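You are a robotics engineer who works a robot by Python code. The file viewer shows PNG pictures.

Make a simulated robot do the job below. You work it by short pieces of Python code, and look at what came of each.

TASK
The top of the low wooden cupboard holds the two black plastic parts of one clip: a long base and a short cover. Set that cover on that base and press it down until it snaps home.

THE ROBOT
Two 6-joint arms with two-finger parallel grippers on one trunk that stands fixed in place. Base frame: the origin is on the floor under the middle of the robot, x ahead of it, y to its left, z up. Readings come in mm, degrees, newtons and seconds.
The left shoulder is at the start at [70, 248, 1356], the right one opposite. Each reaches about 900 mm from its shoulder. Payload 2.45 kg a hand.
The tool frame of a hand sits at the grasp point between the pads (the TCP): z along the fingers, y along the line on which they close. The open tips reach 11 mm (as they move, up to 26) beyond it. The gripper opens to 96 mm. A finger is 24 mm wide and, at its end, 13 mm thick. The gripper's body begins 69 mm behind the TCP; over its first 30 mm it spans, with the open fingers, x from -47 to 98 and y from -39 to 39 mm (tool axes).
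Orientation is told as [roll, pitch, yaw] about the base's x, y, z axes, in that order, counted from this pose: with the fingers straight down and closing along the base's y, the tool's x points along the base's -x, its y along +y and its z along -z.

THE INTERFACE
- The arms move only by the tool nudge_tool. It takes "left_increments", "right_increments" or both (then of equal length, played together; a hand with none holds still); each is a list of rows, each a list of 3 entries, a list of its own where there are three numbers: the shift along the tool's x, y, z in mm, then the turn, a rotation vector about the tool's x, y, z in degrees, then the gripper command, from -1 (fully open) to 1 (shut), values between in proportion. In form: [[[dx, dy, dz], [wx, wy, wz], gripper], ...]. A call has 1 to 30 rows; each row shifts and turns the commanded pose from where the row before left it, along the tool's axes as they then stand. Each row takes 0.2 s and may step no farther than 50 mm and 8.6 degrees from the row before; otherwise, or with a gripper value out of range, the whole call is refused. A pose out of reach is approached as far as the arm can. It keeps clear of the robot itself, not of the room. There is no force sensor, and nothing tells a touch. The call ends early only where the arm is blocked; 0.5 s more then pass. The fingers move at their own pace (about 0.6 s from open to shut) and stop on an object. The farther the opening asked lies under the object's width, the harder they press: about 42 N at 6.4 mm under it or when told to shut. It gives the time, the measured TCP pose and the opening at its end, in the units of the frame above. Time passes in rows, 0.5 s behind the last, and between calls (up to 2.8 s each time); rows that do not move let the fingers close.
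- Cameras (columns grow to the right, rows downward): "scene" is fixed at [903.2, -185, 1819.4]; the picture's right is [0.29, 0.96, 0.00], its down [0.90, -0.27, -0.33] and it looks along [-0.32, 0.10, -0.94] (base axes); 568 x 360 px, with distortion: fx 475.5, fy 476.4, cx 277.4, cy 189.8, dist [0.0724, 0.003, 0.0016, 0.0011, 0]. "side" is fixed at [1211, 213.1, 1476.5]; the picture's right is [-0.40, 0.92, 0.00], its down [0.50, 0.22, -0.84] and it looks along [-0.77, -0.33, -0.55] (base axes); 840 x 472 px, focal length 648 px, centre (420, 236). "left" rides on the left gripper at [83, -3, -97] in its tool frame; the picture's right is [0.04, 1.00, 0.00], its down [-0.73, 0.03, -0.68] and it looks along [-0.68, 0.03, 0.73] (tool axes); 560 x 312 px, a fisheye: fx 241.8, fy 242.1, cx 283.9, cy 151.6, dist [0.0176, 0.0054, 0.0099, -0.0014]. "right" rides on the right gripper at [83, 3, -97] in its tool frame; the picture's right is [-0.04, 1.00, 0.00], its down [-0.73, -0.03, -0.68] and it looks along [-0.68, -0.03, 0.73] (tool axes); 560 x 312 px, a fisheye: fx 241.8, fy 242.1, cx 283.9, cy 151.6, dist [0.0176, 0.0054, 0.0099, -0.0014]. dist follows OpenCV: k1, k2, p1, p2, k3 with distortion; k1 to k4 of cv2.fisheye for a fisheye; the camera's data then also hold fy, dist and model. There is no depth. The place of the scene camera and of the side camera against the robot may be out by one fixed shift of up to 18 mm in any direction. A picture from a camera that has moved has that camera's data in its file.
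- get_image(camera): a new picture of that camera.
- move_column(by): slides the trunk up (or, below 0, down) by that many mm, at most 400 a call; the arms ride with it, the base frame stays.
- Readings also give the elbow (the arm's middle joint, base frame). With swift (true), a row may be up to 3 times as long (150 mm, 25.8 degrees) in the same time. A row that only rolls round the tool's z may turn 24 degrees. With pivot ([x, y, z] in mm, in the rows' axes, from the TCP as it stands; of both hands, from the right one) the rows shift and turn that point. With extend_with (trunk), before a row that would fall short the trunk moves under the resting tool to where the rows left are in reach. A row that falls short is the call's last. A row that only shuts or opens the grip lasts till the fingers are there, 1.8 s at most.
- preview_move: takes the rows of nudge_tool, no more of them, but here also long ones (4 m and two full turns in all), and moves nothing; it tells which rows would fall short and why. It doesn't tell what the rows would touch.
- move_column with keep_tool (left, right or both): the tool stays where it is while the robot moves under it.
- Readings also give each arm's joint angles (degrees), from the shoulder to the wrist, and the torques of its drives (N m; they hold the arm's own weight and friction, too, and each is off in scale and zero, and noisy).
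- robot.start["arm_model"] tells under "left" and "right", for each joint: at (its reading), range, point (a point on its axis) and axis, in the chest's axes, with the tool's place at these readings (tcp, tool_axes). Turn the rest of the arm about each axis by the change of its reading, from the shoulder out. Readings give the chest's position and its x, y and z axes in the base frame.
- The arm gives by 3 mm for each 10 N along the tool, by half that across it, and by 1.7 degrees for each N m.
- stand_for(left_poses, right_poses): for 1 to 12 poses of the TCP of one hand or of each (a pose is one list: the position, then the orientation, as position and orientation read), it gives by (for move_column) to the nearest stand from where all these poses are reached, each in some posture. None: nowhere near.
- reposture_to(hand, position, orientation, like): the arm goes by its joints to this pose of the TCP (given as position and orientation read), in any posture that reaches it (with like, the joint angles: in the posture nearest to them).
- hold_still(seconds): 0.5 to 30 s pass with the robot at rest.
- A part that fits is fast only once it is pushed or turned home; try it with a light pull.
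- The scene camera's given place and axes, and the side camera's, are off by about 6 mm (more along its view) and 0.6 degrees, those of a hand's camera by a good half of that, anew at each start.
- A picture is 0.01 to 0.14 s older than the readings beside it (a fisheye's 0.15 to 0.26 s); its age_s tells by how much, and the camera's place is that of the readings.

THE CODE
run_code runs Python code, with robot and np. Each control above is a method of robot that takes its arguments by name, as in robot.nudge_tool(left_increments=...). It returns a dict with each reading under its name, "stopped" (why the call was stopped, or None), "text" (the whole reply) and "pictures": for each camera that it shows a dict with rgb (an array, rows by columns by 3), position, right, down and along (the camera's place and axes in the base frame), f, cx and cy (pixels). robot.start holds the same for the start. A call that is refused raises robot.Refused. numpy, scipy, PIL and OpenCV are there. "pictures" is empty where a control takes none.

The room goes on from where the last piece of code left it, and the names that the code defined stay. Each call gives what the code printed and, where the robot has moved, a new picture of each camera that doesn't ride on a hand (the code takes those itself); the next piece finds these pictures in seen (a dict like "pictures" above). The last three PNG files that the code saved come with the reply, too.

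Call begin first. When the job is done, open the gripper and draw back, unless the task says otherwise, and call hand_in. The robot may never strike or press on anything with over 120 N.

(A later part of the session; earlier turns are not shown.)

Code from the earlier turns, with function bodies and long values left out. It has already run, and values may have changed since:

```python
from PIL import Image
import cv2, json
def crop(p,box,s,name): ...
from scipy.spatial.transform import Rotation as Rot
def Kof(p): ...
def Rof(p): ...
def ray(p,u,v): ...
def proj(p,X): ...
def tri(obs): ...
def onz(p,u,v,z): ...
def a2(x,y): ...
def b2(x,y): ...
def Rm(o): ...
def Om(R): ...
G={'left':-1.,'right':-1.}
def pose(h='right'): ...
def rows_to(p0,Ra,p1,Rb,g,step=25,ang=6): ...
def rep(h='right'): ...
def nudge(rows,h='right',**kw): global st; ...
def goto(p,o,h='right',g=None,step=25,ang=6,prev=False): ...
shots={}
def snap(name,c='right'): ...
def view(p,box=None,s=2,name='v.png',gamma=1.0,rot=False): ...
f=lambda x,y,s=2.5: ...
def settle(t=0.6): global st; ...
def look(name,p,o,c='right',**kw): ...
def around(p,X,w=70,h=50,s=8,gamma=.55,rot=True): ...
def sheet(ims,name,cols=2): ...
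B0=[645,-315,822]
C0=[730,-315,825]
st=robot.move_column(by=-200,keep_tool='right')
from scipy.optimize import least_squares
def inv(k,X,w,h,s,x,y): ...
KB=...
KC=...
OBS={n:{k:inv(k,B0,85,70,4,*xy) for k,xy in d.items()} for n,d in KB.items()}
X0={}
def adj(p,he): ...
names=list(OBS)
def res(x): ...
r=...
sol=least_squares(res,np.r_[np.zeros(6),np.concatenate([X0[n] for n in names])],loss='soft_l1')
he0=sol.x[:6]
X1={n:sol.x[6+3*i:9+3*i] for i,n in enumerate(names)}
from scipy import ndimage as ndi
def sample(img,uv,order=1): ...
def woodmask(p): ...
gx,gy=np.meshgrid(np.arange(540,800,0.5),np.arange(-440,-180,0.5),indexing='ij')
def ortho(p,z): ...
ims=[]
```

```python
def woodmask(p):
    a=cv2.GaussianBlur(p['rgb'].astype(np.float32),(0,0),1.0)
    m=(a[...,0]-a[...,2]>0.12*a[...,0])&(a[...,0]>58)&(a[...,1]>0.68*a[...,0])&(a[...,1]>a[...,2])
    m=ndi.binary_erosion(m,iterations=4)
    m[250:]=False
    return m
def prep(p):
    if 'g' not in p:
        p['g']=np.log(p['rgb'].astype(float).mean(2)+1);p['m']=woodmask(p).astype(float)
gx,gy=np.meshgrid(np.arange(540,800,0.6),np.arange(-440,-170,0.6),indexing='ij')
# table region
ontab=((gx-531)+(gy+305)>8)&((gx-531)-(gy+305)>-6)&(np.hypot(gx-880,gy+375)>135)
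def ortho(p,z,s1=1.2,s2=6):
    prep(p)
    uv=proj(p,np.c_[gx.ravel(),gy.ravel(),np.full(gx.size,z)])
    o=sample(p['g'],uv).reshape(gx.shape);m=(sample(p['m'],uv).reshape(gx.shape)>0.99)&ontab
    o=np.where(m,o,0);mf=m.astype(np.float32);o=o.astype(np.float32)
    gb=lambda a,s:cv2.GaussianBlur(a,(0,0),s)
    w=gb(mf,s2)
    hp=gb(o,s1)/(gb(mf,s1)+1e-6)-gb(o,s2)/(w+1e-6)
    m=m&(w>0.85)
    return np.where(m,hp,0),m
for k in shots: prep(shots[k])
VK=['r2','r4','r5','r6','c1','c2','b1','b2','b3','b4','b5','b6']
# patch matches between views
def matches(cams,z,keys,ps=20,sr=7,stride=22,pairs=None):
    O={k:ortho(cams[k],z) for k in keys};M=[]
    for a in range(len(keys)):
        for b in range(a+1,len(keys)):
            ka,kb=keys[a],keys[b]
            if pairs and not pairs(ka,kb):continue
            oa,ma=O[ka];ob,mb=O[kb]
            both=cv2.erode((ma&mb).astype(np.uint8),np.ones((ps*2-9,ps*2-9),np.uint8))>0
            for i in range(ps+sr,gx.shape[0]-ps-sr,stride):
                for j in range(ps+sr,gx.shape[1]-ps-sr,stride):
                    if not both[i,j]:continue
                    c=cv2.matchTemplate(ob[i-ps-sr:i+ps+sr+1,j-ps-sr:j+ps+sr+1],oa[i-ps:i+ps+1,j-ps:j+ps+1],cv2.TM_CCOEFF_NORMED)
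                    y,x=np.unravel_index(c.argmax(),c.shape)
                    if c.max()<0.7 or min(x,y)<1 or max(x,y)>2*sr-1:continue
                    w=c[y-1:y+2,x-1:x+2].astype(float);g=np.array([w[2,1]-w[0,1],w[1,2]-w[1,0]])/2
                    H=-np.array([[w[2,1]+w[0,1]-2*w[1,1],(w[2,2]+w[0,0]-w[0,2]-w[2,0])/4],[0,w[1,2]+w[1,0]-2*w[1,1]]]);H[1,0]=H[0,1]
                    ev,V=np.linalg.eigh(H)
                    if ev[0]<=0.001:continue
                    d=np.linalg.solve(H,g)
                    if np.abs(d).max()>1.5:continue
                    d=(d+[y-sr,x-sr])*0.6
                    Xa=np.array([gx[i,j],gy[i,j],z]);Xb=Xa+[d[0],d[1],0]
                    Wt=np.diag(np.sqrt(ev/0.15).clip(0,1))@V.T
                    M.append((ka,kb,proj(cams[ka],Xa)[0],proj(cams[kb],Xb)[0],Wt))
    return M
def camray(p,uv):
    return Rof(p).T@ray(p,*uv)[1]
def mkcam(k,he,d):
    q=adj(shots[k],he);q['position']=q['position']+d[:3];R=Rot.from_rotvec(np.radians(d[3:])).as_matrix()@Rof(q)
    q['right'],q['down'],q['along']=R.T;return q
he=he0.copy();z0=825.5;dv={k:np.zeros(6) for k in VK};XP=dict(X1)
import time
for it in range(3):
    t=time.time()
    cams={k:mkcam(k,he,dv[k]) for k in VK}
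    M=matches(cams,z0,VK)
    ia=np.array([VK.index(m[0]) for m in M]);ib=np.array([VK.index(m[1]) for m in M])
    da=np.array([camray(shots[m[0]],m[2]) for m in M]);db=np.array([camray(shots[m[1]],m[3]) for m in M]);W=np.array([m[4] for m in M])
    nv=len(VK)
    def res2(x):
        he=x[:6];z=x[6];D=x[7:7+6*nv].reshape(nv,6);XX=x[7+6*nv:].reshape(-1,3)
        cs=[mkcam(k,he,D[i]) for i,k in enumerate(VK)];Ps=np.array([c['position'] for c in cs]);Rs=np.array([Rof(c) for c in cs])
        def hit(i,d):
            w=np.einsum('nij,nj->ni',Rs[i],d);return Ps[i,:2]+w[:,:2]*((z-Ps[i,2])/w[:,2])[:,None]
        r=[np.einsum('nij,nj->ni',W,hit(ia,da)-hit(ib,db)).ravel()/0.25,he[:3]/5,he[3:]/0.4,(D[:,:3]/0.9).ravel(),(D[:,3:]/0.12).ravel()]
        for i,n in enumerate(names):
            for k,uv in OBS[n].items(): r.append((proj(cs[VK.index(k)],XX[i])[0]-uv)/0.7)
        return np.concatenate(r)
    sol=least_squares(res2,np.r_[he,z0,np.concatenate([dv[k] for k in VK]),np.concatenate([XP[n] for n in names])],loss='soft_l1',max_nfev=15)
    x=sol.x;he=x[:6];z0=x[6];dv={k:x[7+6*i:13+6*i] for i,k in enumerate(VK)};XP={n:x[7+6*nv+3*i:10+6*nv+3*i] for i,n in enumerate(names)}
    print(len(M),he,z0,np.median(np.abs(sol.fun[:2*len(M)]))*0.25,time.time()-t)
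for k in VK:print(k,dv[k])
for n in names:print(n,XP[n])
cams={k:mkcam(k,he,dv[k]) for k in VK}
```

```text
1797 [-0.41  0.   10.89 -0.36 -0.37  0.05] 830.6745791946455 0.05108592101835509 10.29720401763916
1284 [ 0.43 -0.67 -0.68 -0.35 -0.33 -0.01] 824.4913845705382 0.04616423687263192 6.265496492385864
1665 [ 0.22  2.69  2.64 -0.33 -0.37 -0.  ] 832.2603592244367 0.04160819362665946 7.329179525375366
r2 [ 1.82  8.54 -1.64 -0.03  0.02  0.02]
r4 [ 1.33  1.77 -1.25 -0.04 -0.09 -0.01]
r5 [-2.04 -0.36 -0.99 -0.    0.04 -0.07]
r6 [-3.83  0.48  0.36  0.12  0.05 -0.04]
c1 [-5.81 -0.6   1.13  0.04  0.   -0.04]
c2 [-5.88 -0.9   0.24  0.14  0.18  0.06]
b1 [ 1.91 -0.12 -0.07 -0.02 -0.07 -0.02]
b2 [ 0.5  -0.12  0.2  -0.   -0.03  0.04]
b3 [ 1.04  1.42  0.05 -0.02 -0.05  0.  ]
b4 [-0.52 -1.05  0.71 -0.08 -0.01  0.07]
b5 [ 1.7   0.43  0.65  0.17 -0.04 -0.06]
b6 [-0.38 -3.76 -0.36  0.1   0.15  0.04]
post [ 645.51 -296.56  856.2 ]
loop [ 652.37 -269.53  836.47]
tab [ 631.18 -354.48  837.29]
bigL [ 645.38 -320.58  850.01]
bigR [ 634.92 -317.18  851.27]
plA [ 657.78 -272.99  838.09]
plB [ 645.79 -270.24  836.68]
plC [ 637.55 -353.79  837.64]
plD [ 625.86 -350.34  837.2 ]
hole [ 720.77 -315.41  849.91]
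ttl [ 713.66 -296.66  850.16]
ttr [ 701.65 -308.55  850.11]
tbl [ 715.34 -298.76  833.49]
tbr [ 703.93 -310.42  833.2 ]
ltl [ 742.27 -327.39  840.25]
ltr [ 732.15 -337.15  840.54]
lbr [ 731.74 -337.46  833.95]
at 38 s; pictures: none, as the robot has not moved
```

```python
def bundle(VK,he,z0,dv,XP,M):
    ia=np.array([VK.index(m[0]) for m in M]);ib=np.array([VK.index(m[1]) for m in M])
    da=np.array([camray(shots[m[0]],m[2]) for m in M]);db=np.array([camray(shots[m[1]],m[3]) for m in M]);W=np.array([m[4] for m in M])
    nv=len(VK);h0=np.array([shots[k]['position'][2] for k in VK])-825
    def res2(x):
        he=x[:6];z=x[6];D=x[7:7+6*nv].reshape(nv,6);XX=x[7+6*nv:].reshape(-1,3)
        cs=[mkcam(k,he,D[i]) for i,k in enumerate(VK)];Ps=np.array([c['position'] for c in cs]);Rs=np.array([Rof(c) for c in cs])
        def hit(i,d):
            w=np.einsum('nij,nj->ni',Rs[i],d);return Ps[i,:2]+w[:,:2]*((z-Ps[i,2])/w[:,2])[:,None]
        sc=np.mean(h0)/np.mean(Ps[:,2]-z)
        e=np.einsum('nij,nj->ni',W,hit(ia,da)-hit(ib,db)).ravel()*sc/0.15
        e=np.sign(e)*np.sqrt(2*(np.sqrt(1+e*e)-1))
        r=[e,he[:3]/5,he[3:]/0.4,(D[:,:3]/0.9).ravel(),(D[:,3:]/0.12).ravel()]
        for i,n in enumerate(names):
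            for k,uv in OBS[n].items(): r.append((proj(cs[VK.index(k)],XX[i])[0]-uv)/0.7)
        return np.concatenate(r)
    x=np.r_[he,z0,np.concatenate([dv[k] for k in VK]),np.concatenate([XP[n] for n in names])]
    for it in range(8):
        r=res2(x);J=np.stack([(res2(x+1e-4*e)-r)/1e-4 for e in np.eye(len(x))],1)
        dx=np.linalg.lstsq(J,-r,rcond=None)[0];x=x+dx
        if np.abs(dx).max()<0.02:break
    C=np.linalg.inv(J.T@J);print('sd',np.sqrt(np.diag(C))[:7],'it',it,'med',np.median(np.abs(r[:2*len(M)]))*.15,'kp',np.std(r[2*len(M)+6+6*nv:])*.7)
    return x[:6],x[6],{k:x[7+6*i:13+6*i] for i,k in enumerate(VK)},{n:x[7+6*nv+3*i:10+6*nv+3*i] for i,n in enumerate(names)}
he,z0,dv,XP=bundle(VK,he0,825,{k:np.zeros(6) for k in VK},X1,M)
cams={k:mkcam(k,he,dv[k]) for k in VK};M=matches(cams,z0,VK)
he,z0,dv,XP=bundle(VK,he,z0,dv,XP,M)
cams={k:mkcam(k,he,dv[k]) for k in VK}
print(he,z0)
for k in VK:
    t,R=shots[k]['tcp'];print(k,dv[k],'cam in tool by tcp reading',R.T@(cams[k]['position']-t))
for n in names:print(n,XP[n])
```

```text
sd [0.49 3.41 3.68 0.04 0.17 0.19 5.07] it 6 med 0.04267774298841125 kp 0.40694702812000705
sd [0.49 3.41 3.68 0.04 0.17 0.18 5.07] it 4 med 0.04639894626402247 kp 0.4078036192898557
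[ 0.67  0.69 -6.97 -0.37 -0.29 -0.03] 824.0277475722102
r2 [ 0.01  0.26 -0.03 -0.01  0.02  0.03] cam in tool by tcp reading [  85.79    4.51 -103.12]
r4 [ 0.72  0.74 -0.22 -0.14 -0.13 -0.03] cam in tool by tcp reading [  85.88    4.57 -102.45]
r5 [ 0.54  0.07 -0.01  0.   -0.03 -0.04] cam in tool by tcp reading [  86.33    4.75 -102.71]
r6 [ 0.07  0.69  0.49  0.14  0.04 -0.03] cam in tool by tcp reading [  86.54    3.98 -103.38]
c1 [ 0.08 -1.04  0.98  0.07  0.01 -0.04] cam in tool by tcp reading [  86.      5.57 -102.41]
c2 [-0.62  0.08  0.56  0.22  0.19  0.06] cam in tool by tcp reading [  87.7     5.51 -103.41]
b1 [-0.13 -0.32 -0.42 -0.01 -0.08 -0.04] cam in tool by tcp reading [  86.85    5.09 -103.77]
b2 [-0.44 -0.17  0.15  0.02  0.01  0.03] cam in tool by tcp reading [  86.29    5.4  -103.11]
b3 [ 0.03  1.38 -0.88 -0.1  -0.12 -0.01] cam in tool by tcp reading [  85.5     4.13 -101.8 ]
b4 [-1.03 -1.17  0.19 -0.11  0.    0.06] cam in tool by tcp reading [  87.1     3.7  -102.43]
b5 [ 0.97 -0.15  0.19  0.12 -0.07 -0.05] cam in tool by tcp reading [  88.03    4.11 -102.83]
b6 [ 0.07 -0.11 -0.82  0.18  0.24  0.04] cam in tool by tcp reading [  86.54    4.04 -103.61]
post [ 644.33 -295.55  850.36]
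loop [ 651.94 -265.7   828.59]
tab [ 628.6  -359.65  829.47]
bigL [ 644.21 -322.13  843.68]
bigR [ 632.67 -318.48  844.93]
plA [ 657.92 -269.52  830.38]
plB [ 644.66 -266.5   828.8 ]
plC [ 635.61 -358.88  829.92]
plD [ 622.74 -355.08  829.56]
hole [ 727.58 -316.36  843.56]
ttl [ 719.72 -295.65  843.75]
ttr [ 706.41 -308.77  843.77]
tbl [ 721.57 -297.93  825.39]
tbr [ 708.96 -310.86  825.07]
ltl [ 751.39 -329.59  832.85]
ltr [ 740.2  -340.38  833.16]
lbr [ 739.68 -340.73  825.92]
at 38 s; pictures: none, as the robot has not moved
```

```python
CT=np.mean([shots[k]['tcp'][1].T@(cams[k]['position']-shots[k]['tcp'][0]) for k in VK],0)
CR=Rot.from_matrix([shots[k]['tcp'][1].T@Rof(cams[k]) for k in VK]).mean().as_matrix()
print(CT,CR)
def toolcam(p,ct=None):
    q=dict(p);q['position']=CT if ct is None else ct;q['right'],q['down'],q['along']=CR.T;return q
tc=toolcam(shots['b3'])
for n,uv,y in [('L near',f(493,302),-48),('L far',f(520,375),-48),('R near',f(926,288),48),('R far',f(908,362),48)]:
    o,d=ray(tc,*uv);print(n,o+d*(y-o[1])/d[1])
def plan(p,c,yaw,z,L=35,Wd=18,s=16,gamma=.55):
    a=np.radians(yaw);ex=np.array([np.cos(a),np.sin(a),0]);ey=np.array([-np.sin(a),np.cos(a),0])
    U,V=np.meshgrid(np.arange(-L*s,L*s+1)/s,-np.arange(-Wd*s,Wd*s+1)/s)
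    X=np.array([c[0],c[1],z])+U.reshape(-1,1)*ex+V.reshape(-1,1)*ey
    uv=proj(p,X).astype(np.float32)
    im=cv2.remap(p['rgb'],uv[:,0].reshape(U.shape),uv[:,1].reshape(U.shape),cv2.INTER_CUBIC)
    im=(255*(im/255.)**gamma).astype(np.uint8).copy()
    for u in range(-L,L+1):
        for v in range(-Wd,Wd+1):
            if u%5==0 and v%5==0: cv2.circle(im,((u+L)*s,(Wd-v)*s),2,(255,0,0) if (u==0 or v==0) else (0,200,0),-1)
    return Image.fromarray(im)
sheet([plan(cams[k],XP['post'],76.05,850.3,15,12,16) for k in ('b1','b2','b3','b4','b5','b6','r5','c1','r6')],'a.png',3)
sheet([plan(cams[k],XP['hole'],-45,843.4,30,13,12) for k in ('c1','c2','r6','b4','b5','b6')],'b.png',2)
```

```text
[  86.55    4.61 -102.92] [[-0.04 -0.73 -0.68]
 [ 1.   -0.03 -0.03]
 [ 0.   -0.68  0.73]]
L near [ 12.83 -48.     3.55]
L far [-11.03 -48.     5.19]
R near [13.47 48.    2.4 ]
R far [-9.11 48.    3.59]
at 38 s; pictures: a.png, b.png
```

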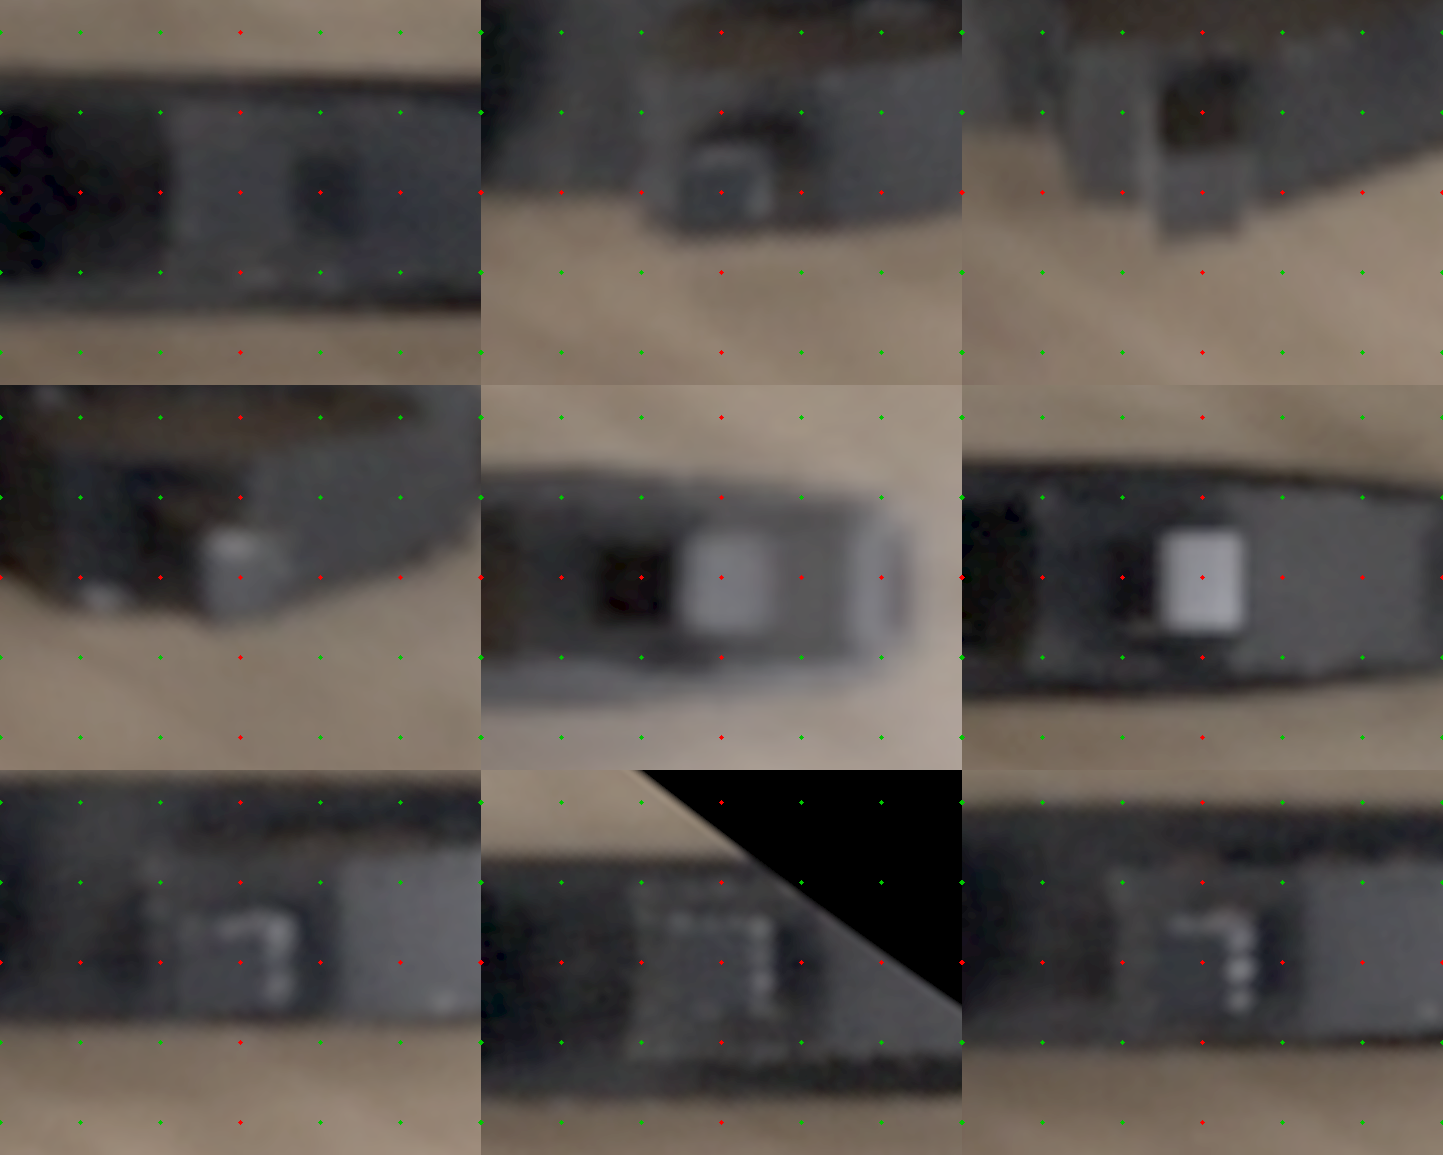

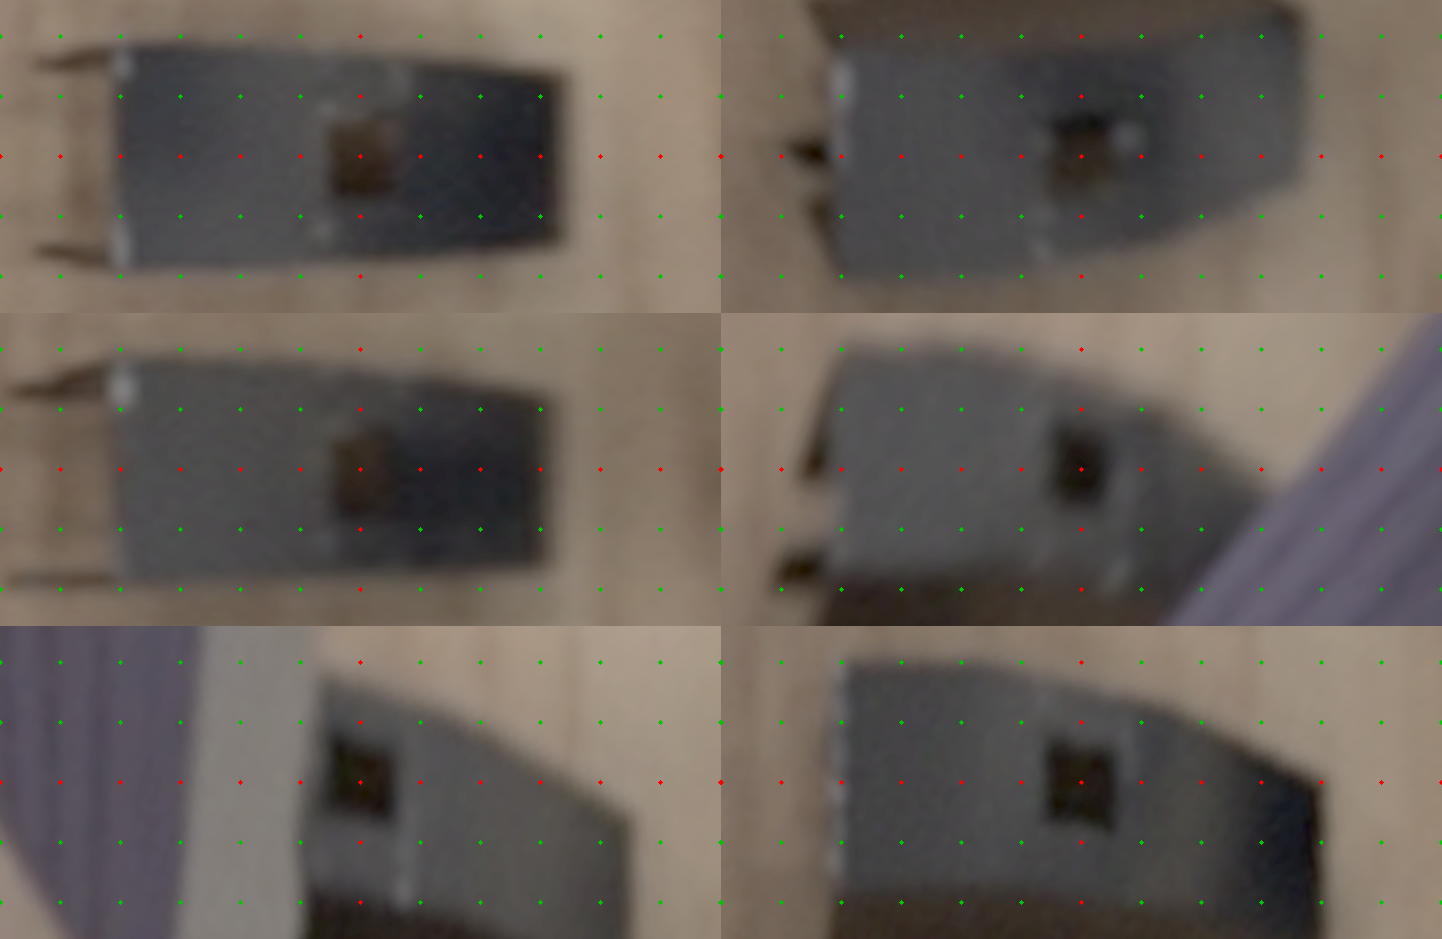

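```python
goto([640,-305,895],[0,0,40],ang=8)
goto([640,-305,895],[0,0,-14],ang=8)
look('t1',[640,-305,895],[25,0,-14],ang=8)
look('t2',[640,-305,895],[-25,0,-14],ang=8)
look('t3',[640,-305,885],[0,-20,-14],ang=8)
goto([650,-308,868],[0,-38,-14],prev=True)
look('t4',[650,-308,868],[0,-38,-14],ang=8)
view(shots['t4'],s=2.5,gamma=.7,name='a.png',rot=True)
around(shots['t4'],[640,-312,828],95,45,8).save('b.png')
```

```text
right t 39.3 [638.2, -307.2, 896.3] [-0.4, -0.1, 39.8] w 96.0 stopped None
right t 41.2 [642.2, -302.9, 895.4] [-0.2, 0.3, -14.0] w 96.0 stopped None
right t 42.7 [639.3, -305.3, 895.1] [25.4, -0.1, -13.6] w 96.0 stopped None
right t 45.2 [640.0, -304.3, 894.9] [-25.2, 0.2, -14.2] w 96.0 stopped None
right t 47.8 [641.1, -303.5, 885.2] [0.3, -20.4, -13.7] w 96.0 stopped None
right hand would fall short: row 2 (row 2: the arm can't take that pose from this posture; short by 5.0 mm and 5.0 degrees; another posture of the arm reaches the last pose; with extend_with the robot looks for a place from which the rows are in reach)
right t 49.2 [643.7, -305.7, 880.4] [-0.2, -25.1, -13.9] w 96.0 stopped None
at 50 s; pictures: scene, side, a.png, b.png
```

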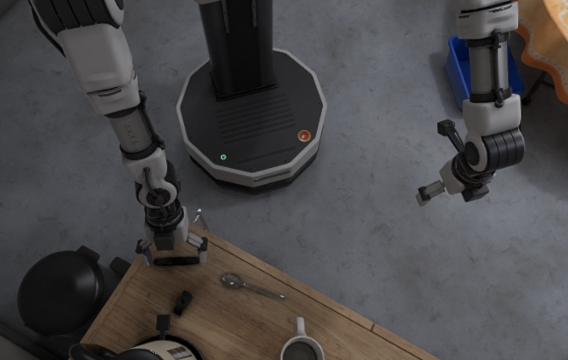

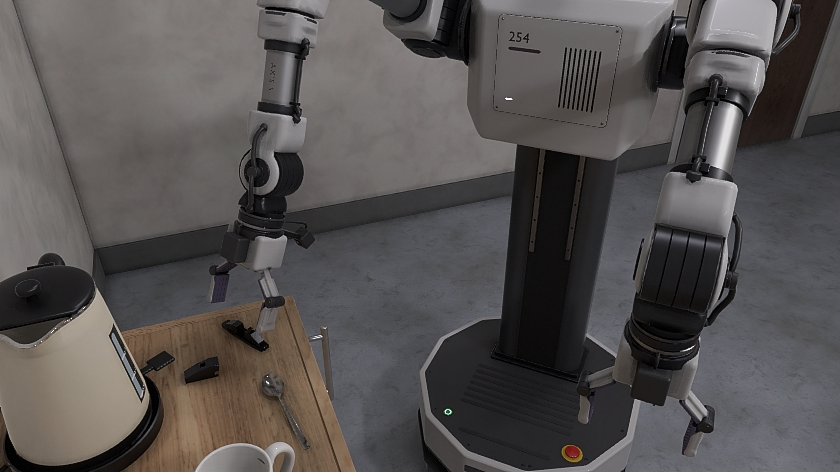

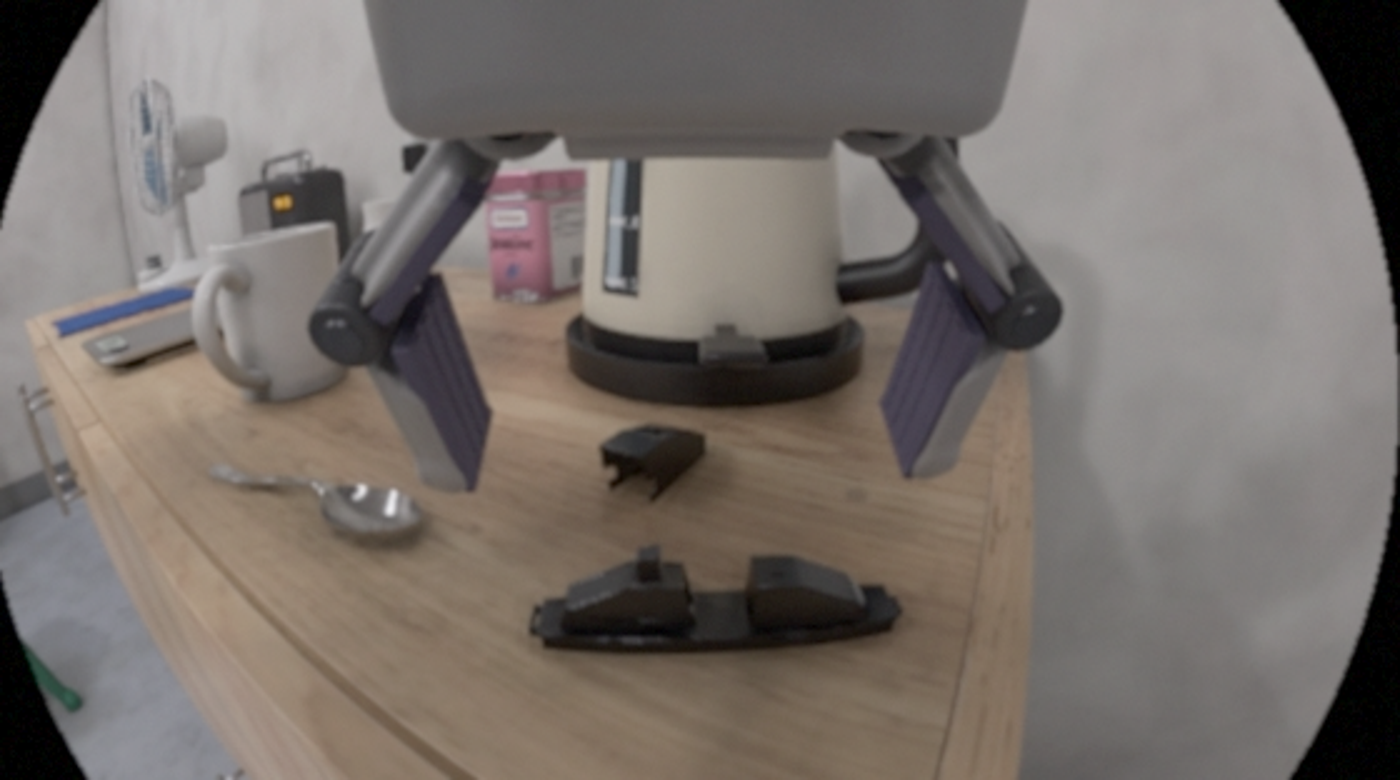

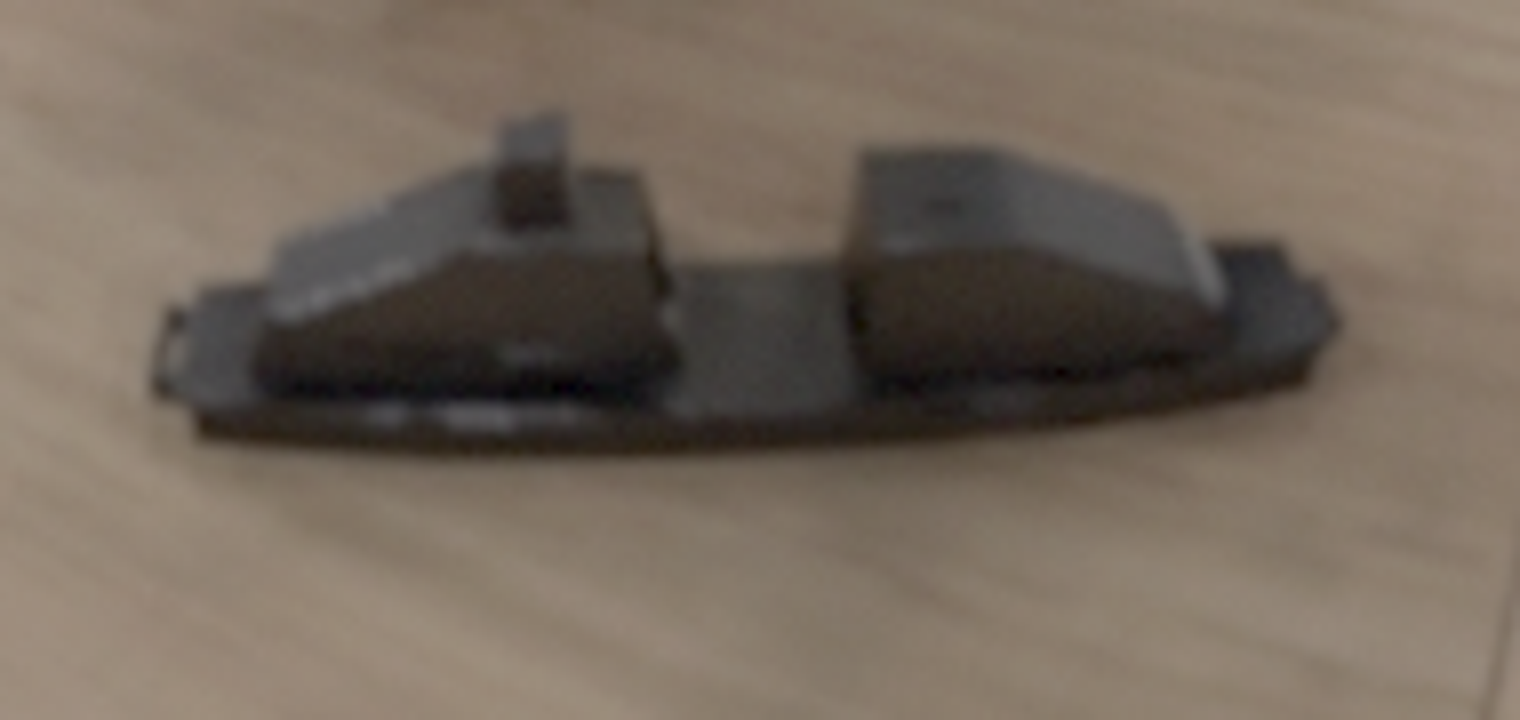

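```python
look('t5',[645,-305,890],[0,0,-14],ang=8)
look('t6',[650,-305,885],[0,22,-14],ang=8)
look('t7',[660,-305,890],[0,0,-14],ang=8)
print(st['right_joint angles'])
NEW=['t1','t2','t3','t4','t5','t6','t7']
VK=VK+NEW
for k in NEW: dv[k]=np.zeros(6)
cams={k:mkcam(k,he,dv[k]) for k in VK};M=matches(cams,z0,VK,sr=9,stride=28)
he,z0,dv,XP=bundle(VK,he,z0,dv,XP,M)
cams={k:mkcam(k,he,dv[k]) for k in VK};M=matches(cams,z0,VK,sr=5,stride=26)
he,z0,dv,XP=bundle(VK,he,z0,dv,XP,M)
cams={k:mkcam(k,he,dv[k]) for k in VK}
print(he,z0)
for k in VK:
    t,R=shots[k]['tcp'];print(k,sum(k in m[:2] for m in M),dv[k],'cam in tool by tcp reading',R.T@(cams[k]['position']-t))
for n in names:print(n,XP[n])
```

```text
right t 51.0 [643.1, -305.4, 880.8] [-0.3, -24.1, -14.0] w 96.0 stopped None
right t 52.3 [643.7, -307.6, 880.5] [-0.2, -23.0, -14.0] w 96.0 stopped None
right t 53.4 [644.7, -305.7, 880.9] [-0.3, -22.0, -14.0] w 96.0 stopped None
[124.1, 5.9, 0.0, 97.6, -57.9, -7.8, 64.9]
sd [0.36 0.71 1.09 0.03 0.09 0.08 0.94] it 6 med 0.05231887376832393 kp 0.4132725436917119
sd [0.36 0.71 1.09 0.03 0.09 0.08 0.94] it 4 med 0.04460654107828853 kp 0.4116886193881947
[ 0.29 -1.21 -5.26 -0.32 -0.11 -0.2 ] 821.0872364131195
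r2 393 [ 0.14 -0.21 -0.12  0.05 -0.01  0.04] cam in tool by tcp reading [  85.93    3.67 -100.48]
r4 320 [ 0.66 -0.06  0.48  0.06 -0.02  0.03] cam in tool by tcp reading [  86.19    3.42 -100.61]
r5 312 [ 0.47  0.16  0.09 -0.02 -0.   -0.04] cam in tool by tcp reading [  86.71    4.42 -100.25]
r6 275 [ 0.01  0.86  0.58  0.12  0.08 -0.04] cam in tool by tcp reading [  86.95    3.71 -100.91]
c1 268 [ 0.23 -0.9   1.01  0.08  0.09 -0.03] cam in tool by tcp reading [ 86.23   5.4  -99.89]
c2 426 [-0.87  0.3   0.46  0.19  0.2   0.06] cam in tool by tcp reading [  88.17    4.91 -100.76]
b1 186 [-0.51 -0.54 -0.27  0.02 -0.05 -0.01] cam in tool by tcp reading [  86.81    4.4  -101.36]
b2 443 [-0.65 -0.25  0.14 -0.01  0.04  0.04] cam in tool by tcp reading [  86.59    4.81 -100.55]
b3 324 [-0.22  0.95  0.08  0.04  0.04  0.06] cam in tool by tcp reading [  85.91    3.3  -100.21]
b4 438 [-1.2  -1.21  0.13 -0.08 -0.01  0.07] cam in tool by tcp reading [ 87.51   3.4  -99.81]
b5 372 [ 0.95 -0.41  0.02  0.26  0.   -0.02] cam in tool by tcp reading [  88.55    3.71 -100.11]
b6 262 [-0.39 -0.22 -1.07  0.3   0.19  0.08] cam in tool by tcp reading [  86.99    4.11 -100.81]
t1 372 [ 0.2   0.33 -0.69  0.07  0.07  0.07] cam in tool by tcp reading [  87.29    3.81 -100.69]
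t2 419 [ 0.11  0.26  0.15 -0.03 -0.03  0.08] cam in tool by tcp reading [  87.26    4.02 -100.7 ]
t3 385 [ 1.53  0.51  0.62  0.07  0.02 -0.1 ] cam in tool by tcp reading [ 85.8    3.59 -99.88]
t4 340 [-0.48  0.65  0.25 -0.1  -0.01 -0.12] cam in tool by tcp reading [ 85.9    3.97 -99.13]
t5 390 [ 0.37 -0.07 -0.62 -0.07 -0.06 -0.07] cam in tool by tcp reading [ 86.24   3.96 -99.2 ]
t6 368 [-0.61  0.56 -0.31 -0.03  0.07 -0.05] cam in tool by tcp reading [ 86.75   5.5  -99.34]
t7 377 [ 0.71 -0.28 -0.39  0.01 -0.03 -0.03] cam in tool by tcp reading [ 87.07   4.23 -99.2 ]
post [ 644.   -295.62  847.48]
loop [ 651.4  -265.53  825.84]
tab [ 628.43 -359.95  826.71]
bigL [ 643.96 -322.25  840.82]
bigR [ 632.38 -318.66  842.07]
plA [ 657.41 -269.34  827.64]
plB [ 644.11 -266.36  826.04]
plC [ 635.48 -359.14  827.03]
plD [ 622.56 -355.39  826.7 ]
hole [ 727.51 -316.06  840.61]
ttl [ 719.53 -295.33  840.86]
ttr [ 706.26 -308.54  840.86]
tbl [ 721.38 -297.57  822.46]
tbr [ 708.81 -310.61  822.1 ]
ltl [ 751.41 -329.2   829.84]
ltr [ 740.25 -340.07  830.15]
lbr [ 739.75 -340.4   822.85]
at 54 s; pictures: scene, side
```

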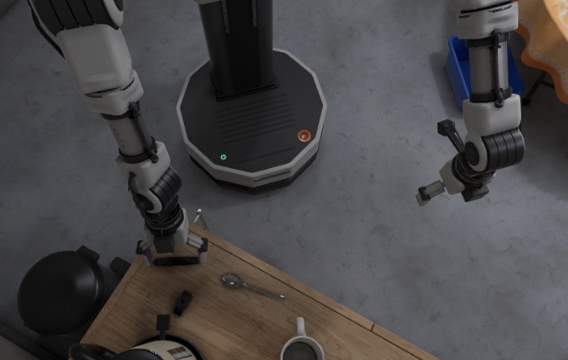

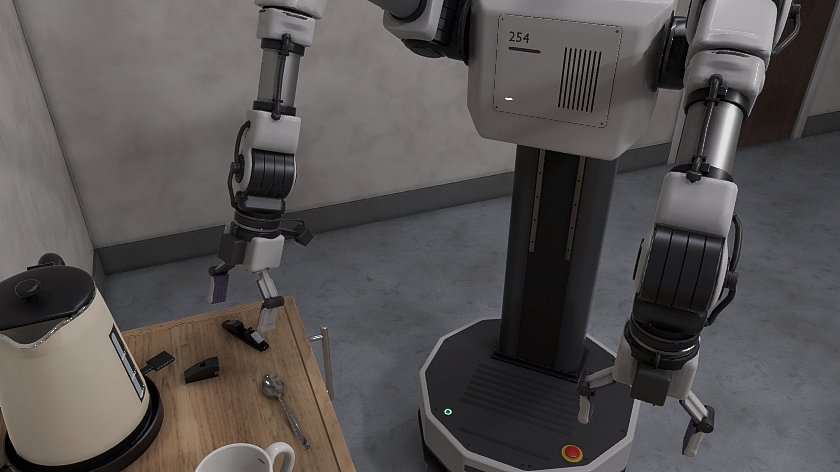

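```python
goto([648,-305,890],[0,-12,-14],ang=1,prev=True)
goto([648,-305,890],[0,-12,-14],ang=1)
print(st['right_joint angles'])
goto([655,-305,890],[0,0,-14],ang=3)
print(st['right_joint angles'])
CT=np.mean([shots[k]['tcp'][1].T@(cams[k]['position']-shots[k]['tcp'][0]) for k in VK],0)
CR=Rot.from_matrix([shots[k]['tcp'][1].T@Rof(cams[k]) for k in VK]).mean().as_matrix()
print(CT)
def elev(p,c,yaw,yoff,L=(-35,35),Z=(-3,32),s=16,gamma=.5):
    a=np.radians(yaw);ex=np.array([np.cos(a),np.sin(a),0]);ey=np.array([-np.sin(a),np.cos(a),0])
    U,V=np.meshgrid(np.arange(L[0]*s,L[1]*s+1)/s,Z[1]-np.arange(0,(Z[1]-Z[0])*s+1)/s)
    X=np.array([c[0],c[1],z0])+yoff*ey+U.reshape(-1,1)*ex+V.reshape(-1,1)*np.array([0,0,1])
    uv=proj(p,X).astype(np.float32)
    im=cv2.remap(p['rgb'],uv[:,0].reshape(U.shape),uv[:,1].reshape(U.shape),cv2.INTER_CUBIC)
    im=(255*(im/255.)**gamma).astype(np.uint8).copy()
    for u in range(L[0],L[1]+1):
        for v in range(Z[0],Z[1]+1):
            if u%5==0 and v%5==0: cv2.circle(im,((u-L[0])*s,(Z[1]-v)*s),2,(255,0,0) if (u==0 or v==0) else (0,200,0),-1)
    return Image.fromarray(im)
sheet([elev(cams['t4'],XP['post'],76.3,6.0),elev(cams['t4'],XP['post'],76.3,8.8),elev(cams['b3'],XP['post'],76.3,6.0)],'a.png',1)
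sheet([elev(cams['b6'],XP['hole'],-45,-9),elev(cams['b5'],XP['hole'],-45,-9),elev(cams['c2'],XP['hole'],-45,9)],'b.png',1)
```

```text
every row is in reach
right t 57.2 [647.5, -305.5, 890.9] [0.5, -12.3, -13.9] w 96.0 stopped None
[123.6, 6.9, 0.0, 89.1, -13.1, -22.2, 19.2]
right t 58.5 [656.5, -305.4, 890.8] [-0.1, 0.0, -14.1] w 96.0 stopped None
[118.2, 6.7, 0.0, 74.3, -4.6, -43.5, 11.6]
[  86.78    4.12 -100.2 ]
at 59 s; pictures: scene, side, a.png, b.png
```

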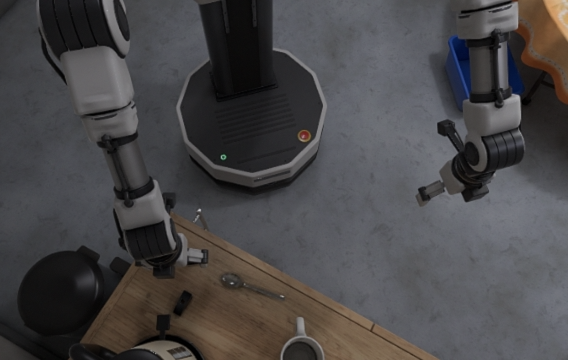

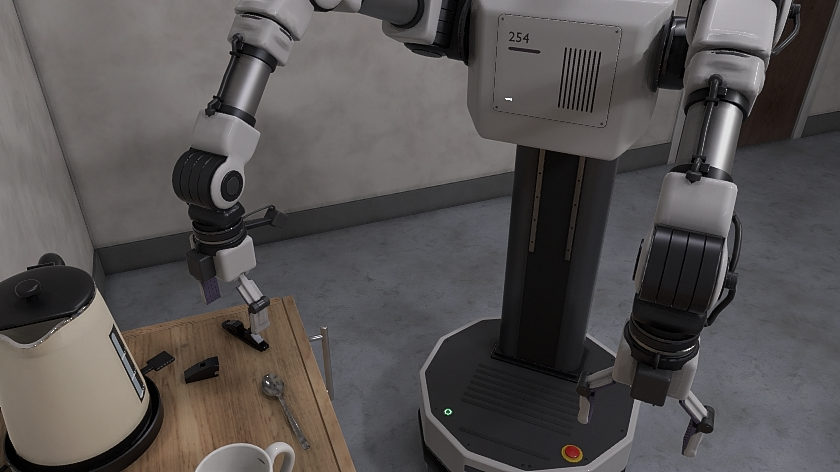

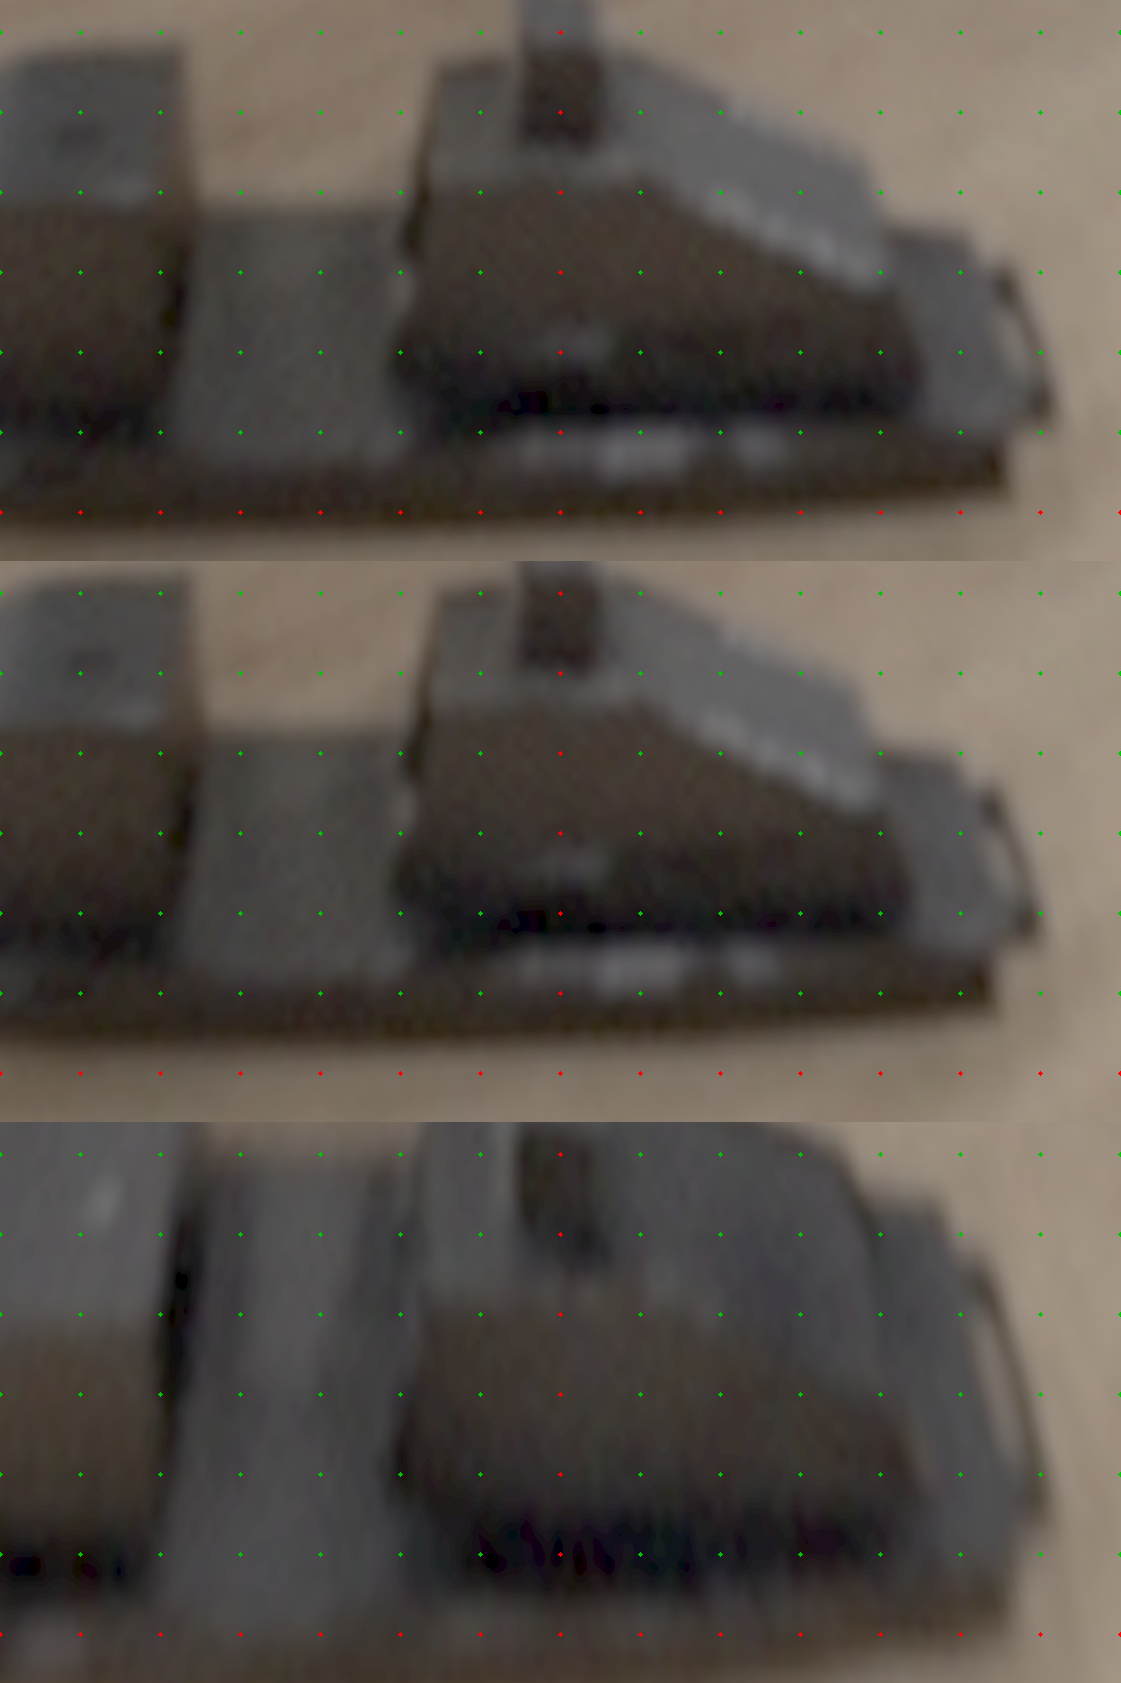

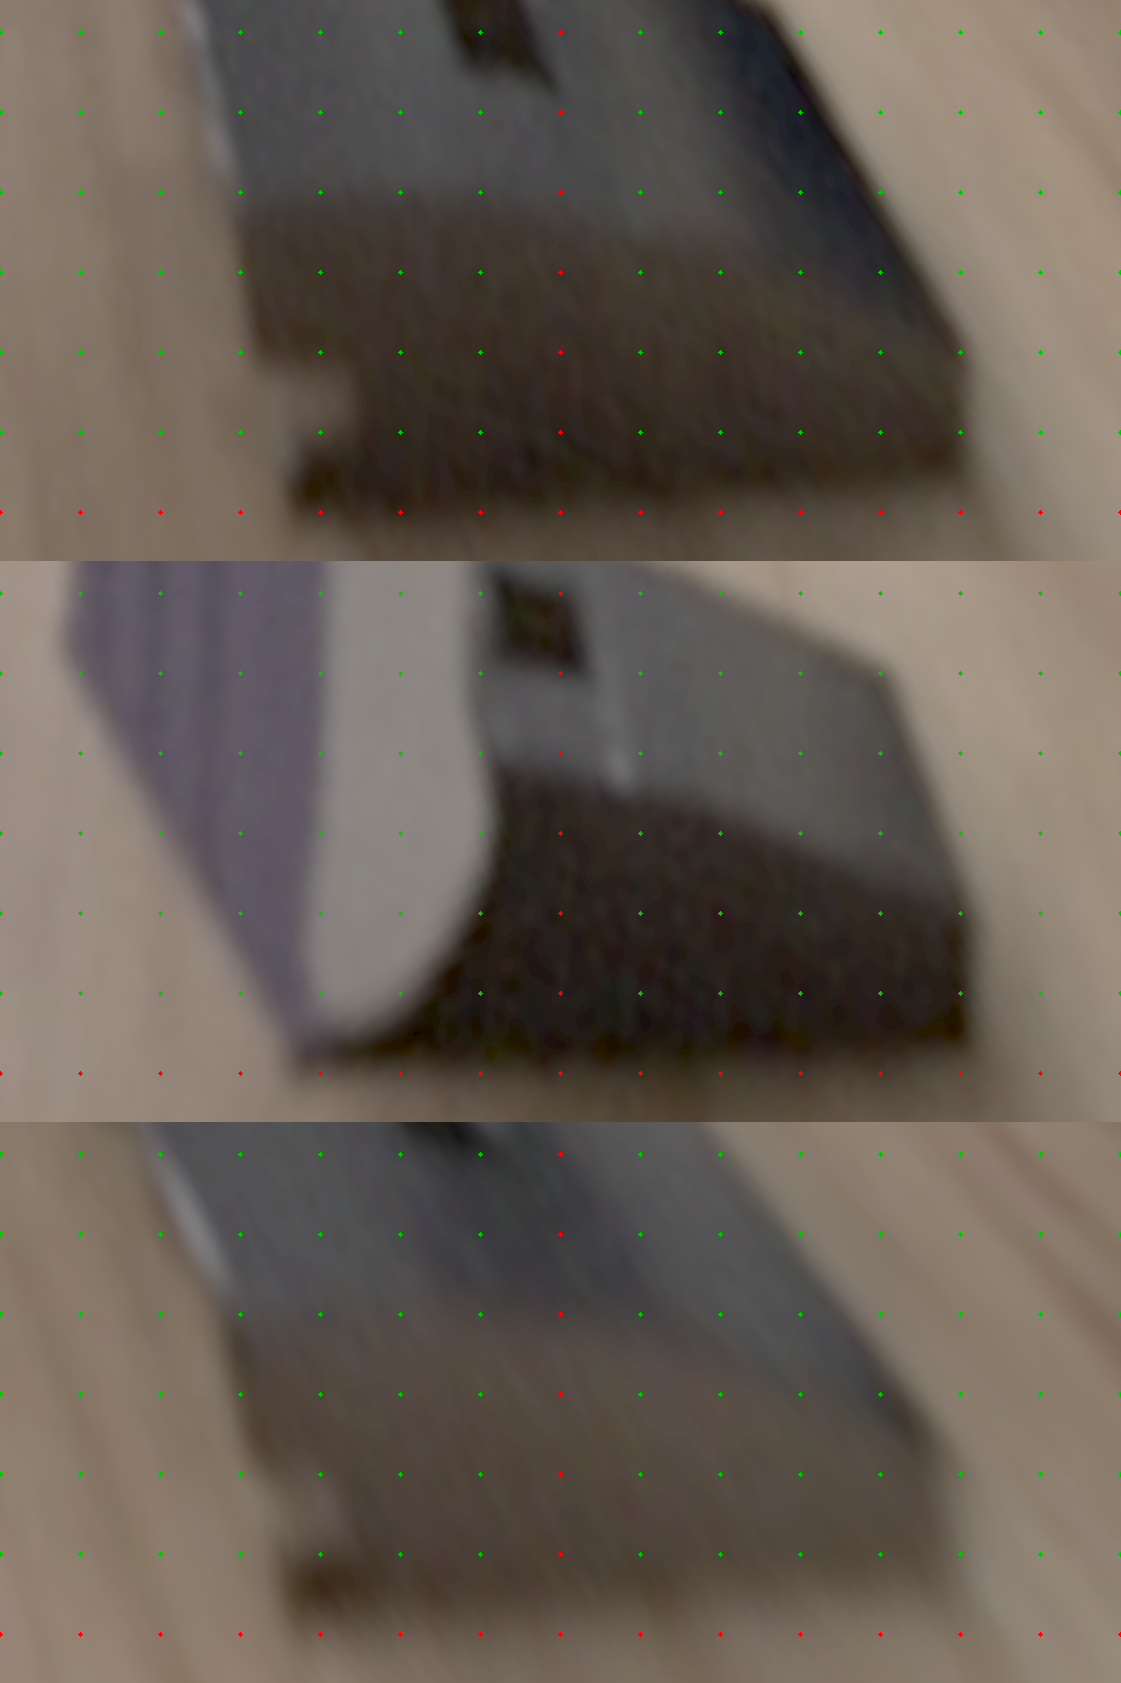

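```python
num=np.zeros(gx.shape);den=np.zeros(gx.shape)
for k in VK:
    o,m=ortho(cams[k],z0);c=cams[k]['position']
    d=np.sqrt((gx-c[0])**2+(gy-c[1])**2+(z0-c[2])**2);w=m*((c[2]-z0)/d**2*150)**4
    num+=o*w;den+=w
MAP=(num/(den+1e-9)).astype(np.float32);MM=den>0.02
def locate(k,ps=18,sr=6,stride=12,verbose=True):
    p=shots[k];prep(p);d=np.zeros(6)
    for it in range(3):
        c=mkcam(k,he,d);o,m=ortho(c,z0);o=o.astype(np.float32)
        both=cv2.erode((m&MM).astype(np.uint8),np.ones((ps*2-9,ps*2-9),np.uint8))>0
        A=[];B=[];W=[]
        for i in range(ps+sr,gx.shape[0]-ps-sr,stride):
            for j in range(ps+sr,gx.shape[1]-ps-sr,stride):
                if not both[i,j]:continue
                cc=cv2.matchTemplate(MAP[i-ps-sr:i+ps+sr+1,j-ps-sr:j+ps+sr+1],o[i-ps:i+ps+1,j-ps:j+ps+1],cv2.TM_CCOEFF_NORMED)
                y,x=np.unravel_index(cc.argmax(),cc.shape)
                if cc.max()<0.65 or min(x,y)<1 or max(x,y)>2*sr-1:continue
                w=cc[y-1:y+2,x-1:x+2].astype(float);g=np.array([w[2,1]-w[0,1],w[1,2]-w[1,0]])/2
                H=-np.array([[w[2,1]+w[0,1]-2*w[1,1],(w[2,2]+w[0,0]-w[0,2]-w[2,0])/4],[0,w[1,2]+w[1,0]-2*w[1,1]]]);H[1,0]=H[0,1]
                ev,V=np.linalg.eigh(H)
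                if ev[0]<=0.001:continue
                dd=np.linalg.solve(H,g)
                if np.abs(dd).max()>1.5:continue
                dd=(dd+[y-sr,x-sr])*0.6;Xa=np.array([gx[i,j],gy[i,j],z0])
                A.append(Rof(c).T@(Xa-c['position']));B.append(Xa[:2]+dd);W.append(np.diag(np.sqrt(ev/0.15).clip(0,1))@V.T)
        A,B,W=map(np.array,(A,B,W))
        def r(d):
            c=mkcam(k,he,d);w=A@Rof(c).T;h=c['position'][:2]+w[:,:2]*((z0-c['position'][2])/w[:,2])[:,None]
            e=np.einsum('nij,nj->ni',W,h-B).ravel()/0.15;e=np.sign(e)*np.sqrt(2*(np.sqrt(1+e*e)-1))
            return np.r_[e,d[:3]/1.0,d[3:]/0.15]
        s=least_squares(r,d);d=s.x
    c=mkcam(k,he,d);cams[k]=c
    R=Rof(c)@CR.T;t=c['position']-R@CT;c['vt']=(t,R)
    if verbose:print(k,'n',len(A),'med %.3f'%(np.median(np.abs(s.fun[:-6]))*.15),'d',d,'visual tcp',t,Om(R),'read',p['tcp'][0],Om(p['tcp'][1]))
    return c
for k in ('b5','c1'):locate(k);print(dv[k])
Image.fromarray(np.clip(128+MAP*2500,0,255).astype(np.uint8)).resize((900,866)).save('a.png')
goto([700,-290,895],[0,0,-45],ang=8)
def grip(g,h='right',n=1):
    G[h]=g;nudge([[[0,0,0],[0,0,0],float(g)]]*n,h);rep(h)
grip(1-2*19/96);settle()
p=snap('g1');locate('g1');view(p,(200,60,380,240),s=6,name='b.png',gamma=.7)
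```

```text
b5 n 206 med 0.061 d [ 1.01 -0.22  0.08  0.18  0.03 -0.03] visual tcp [ 645.23 -307.01  862.05] [ 0.2  -0.23 77.93] read [ 645.5 -305.7  861.9] [ 0.  -0.1 77.9]
[ 0.95 -0.41  0.02  0.26  0.   -0.02]
c1 n 182 med 0.018 d [ 0.22 -0.94  1.06  0.1   0.09 -0.03] visual tcp [ 724.38 -309.02  864.72] [ -0.05   0.26 -40.07] read [ 723.6 -309.5  865.2] [  0.1   0.1 -40. ]
[ 0.23 -0.9   1.01  0.08  0.09 -0.03]
right t 59.9 [698.5, -290.9, 895.4] [-0.2, 0.0, -45.0] w 96.0 stopped None
right t 60.9 [698.6, -291.4, 895.1] [-0.4, 0.1, -44.9] w 19.0 stopped None
g1 n 208 med 0.024 d [ 0.44  0.03  1.17  0.01 -0.07 -0.03] visual tcp [ 699.05 -291.72  895.74] [ -0.3    0.2  -44.93] read [ 698.5 -291.4  895.1] [ -0.4   0.1 -44.9]
at 62 s; pictures: scene, side, a.png, b.png
```

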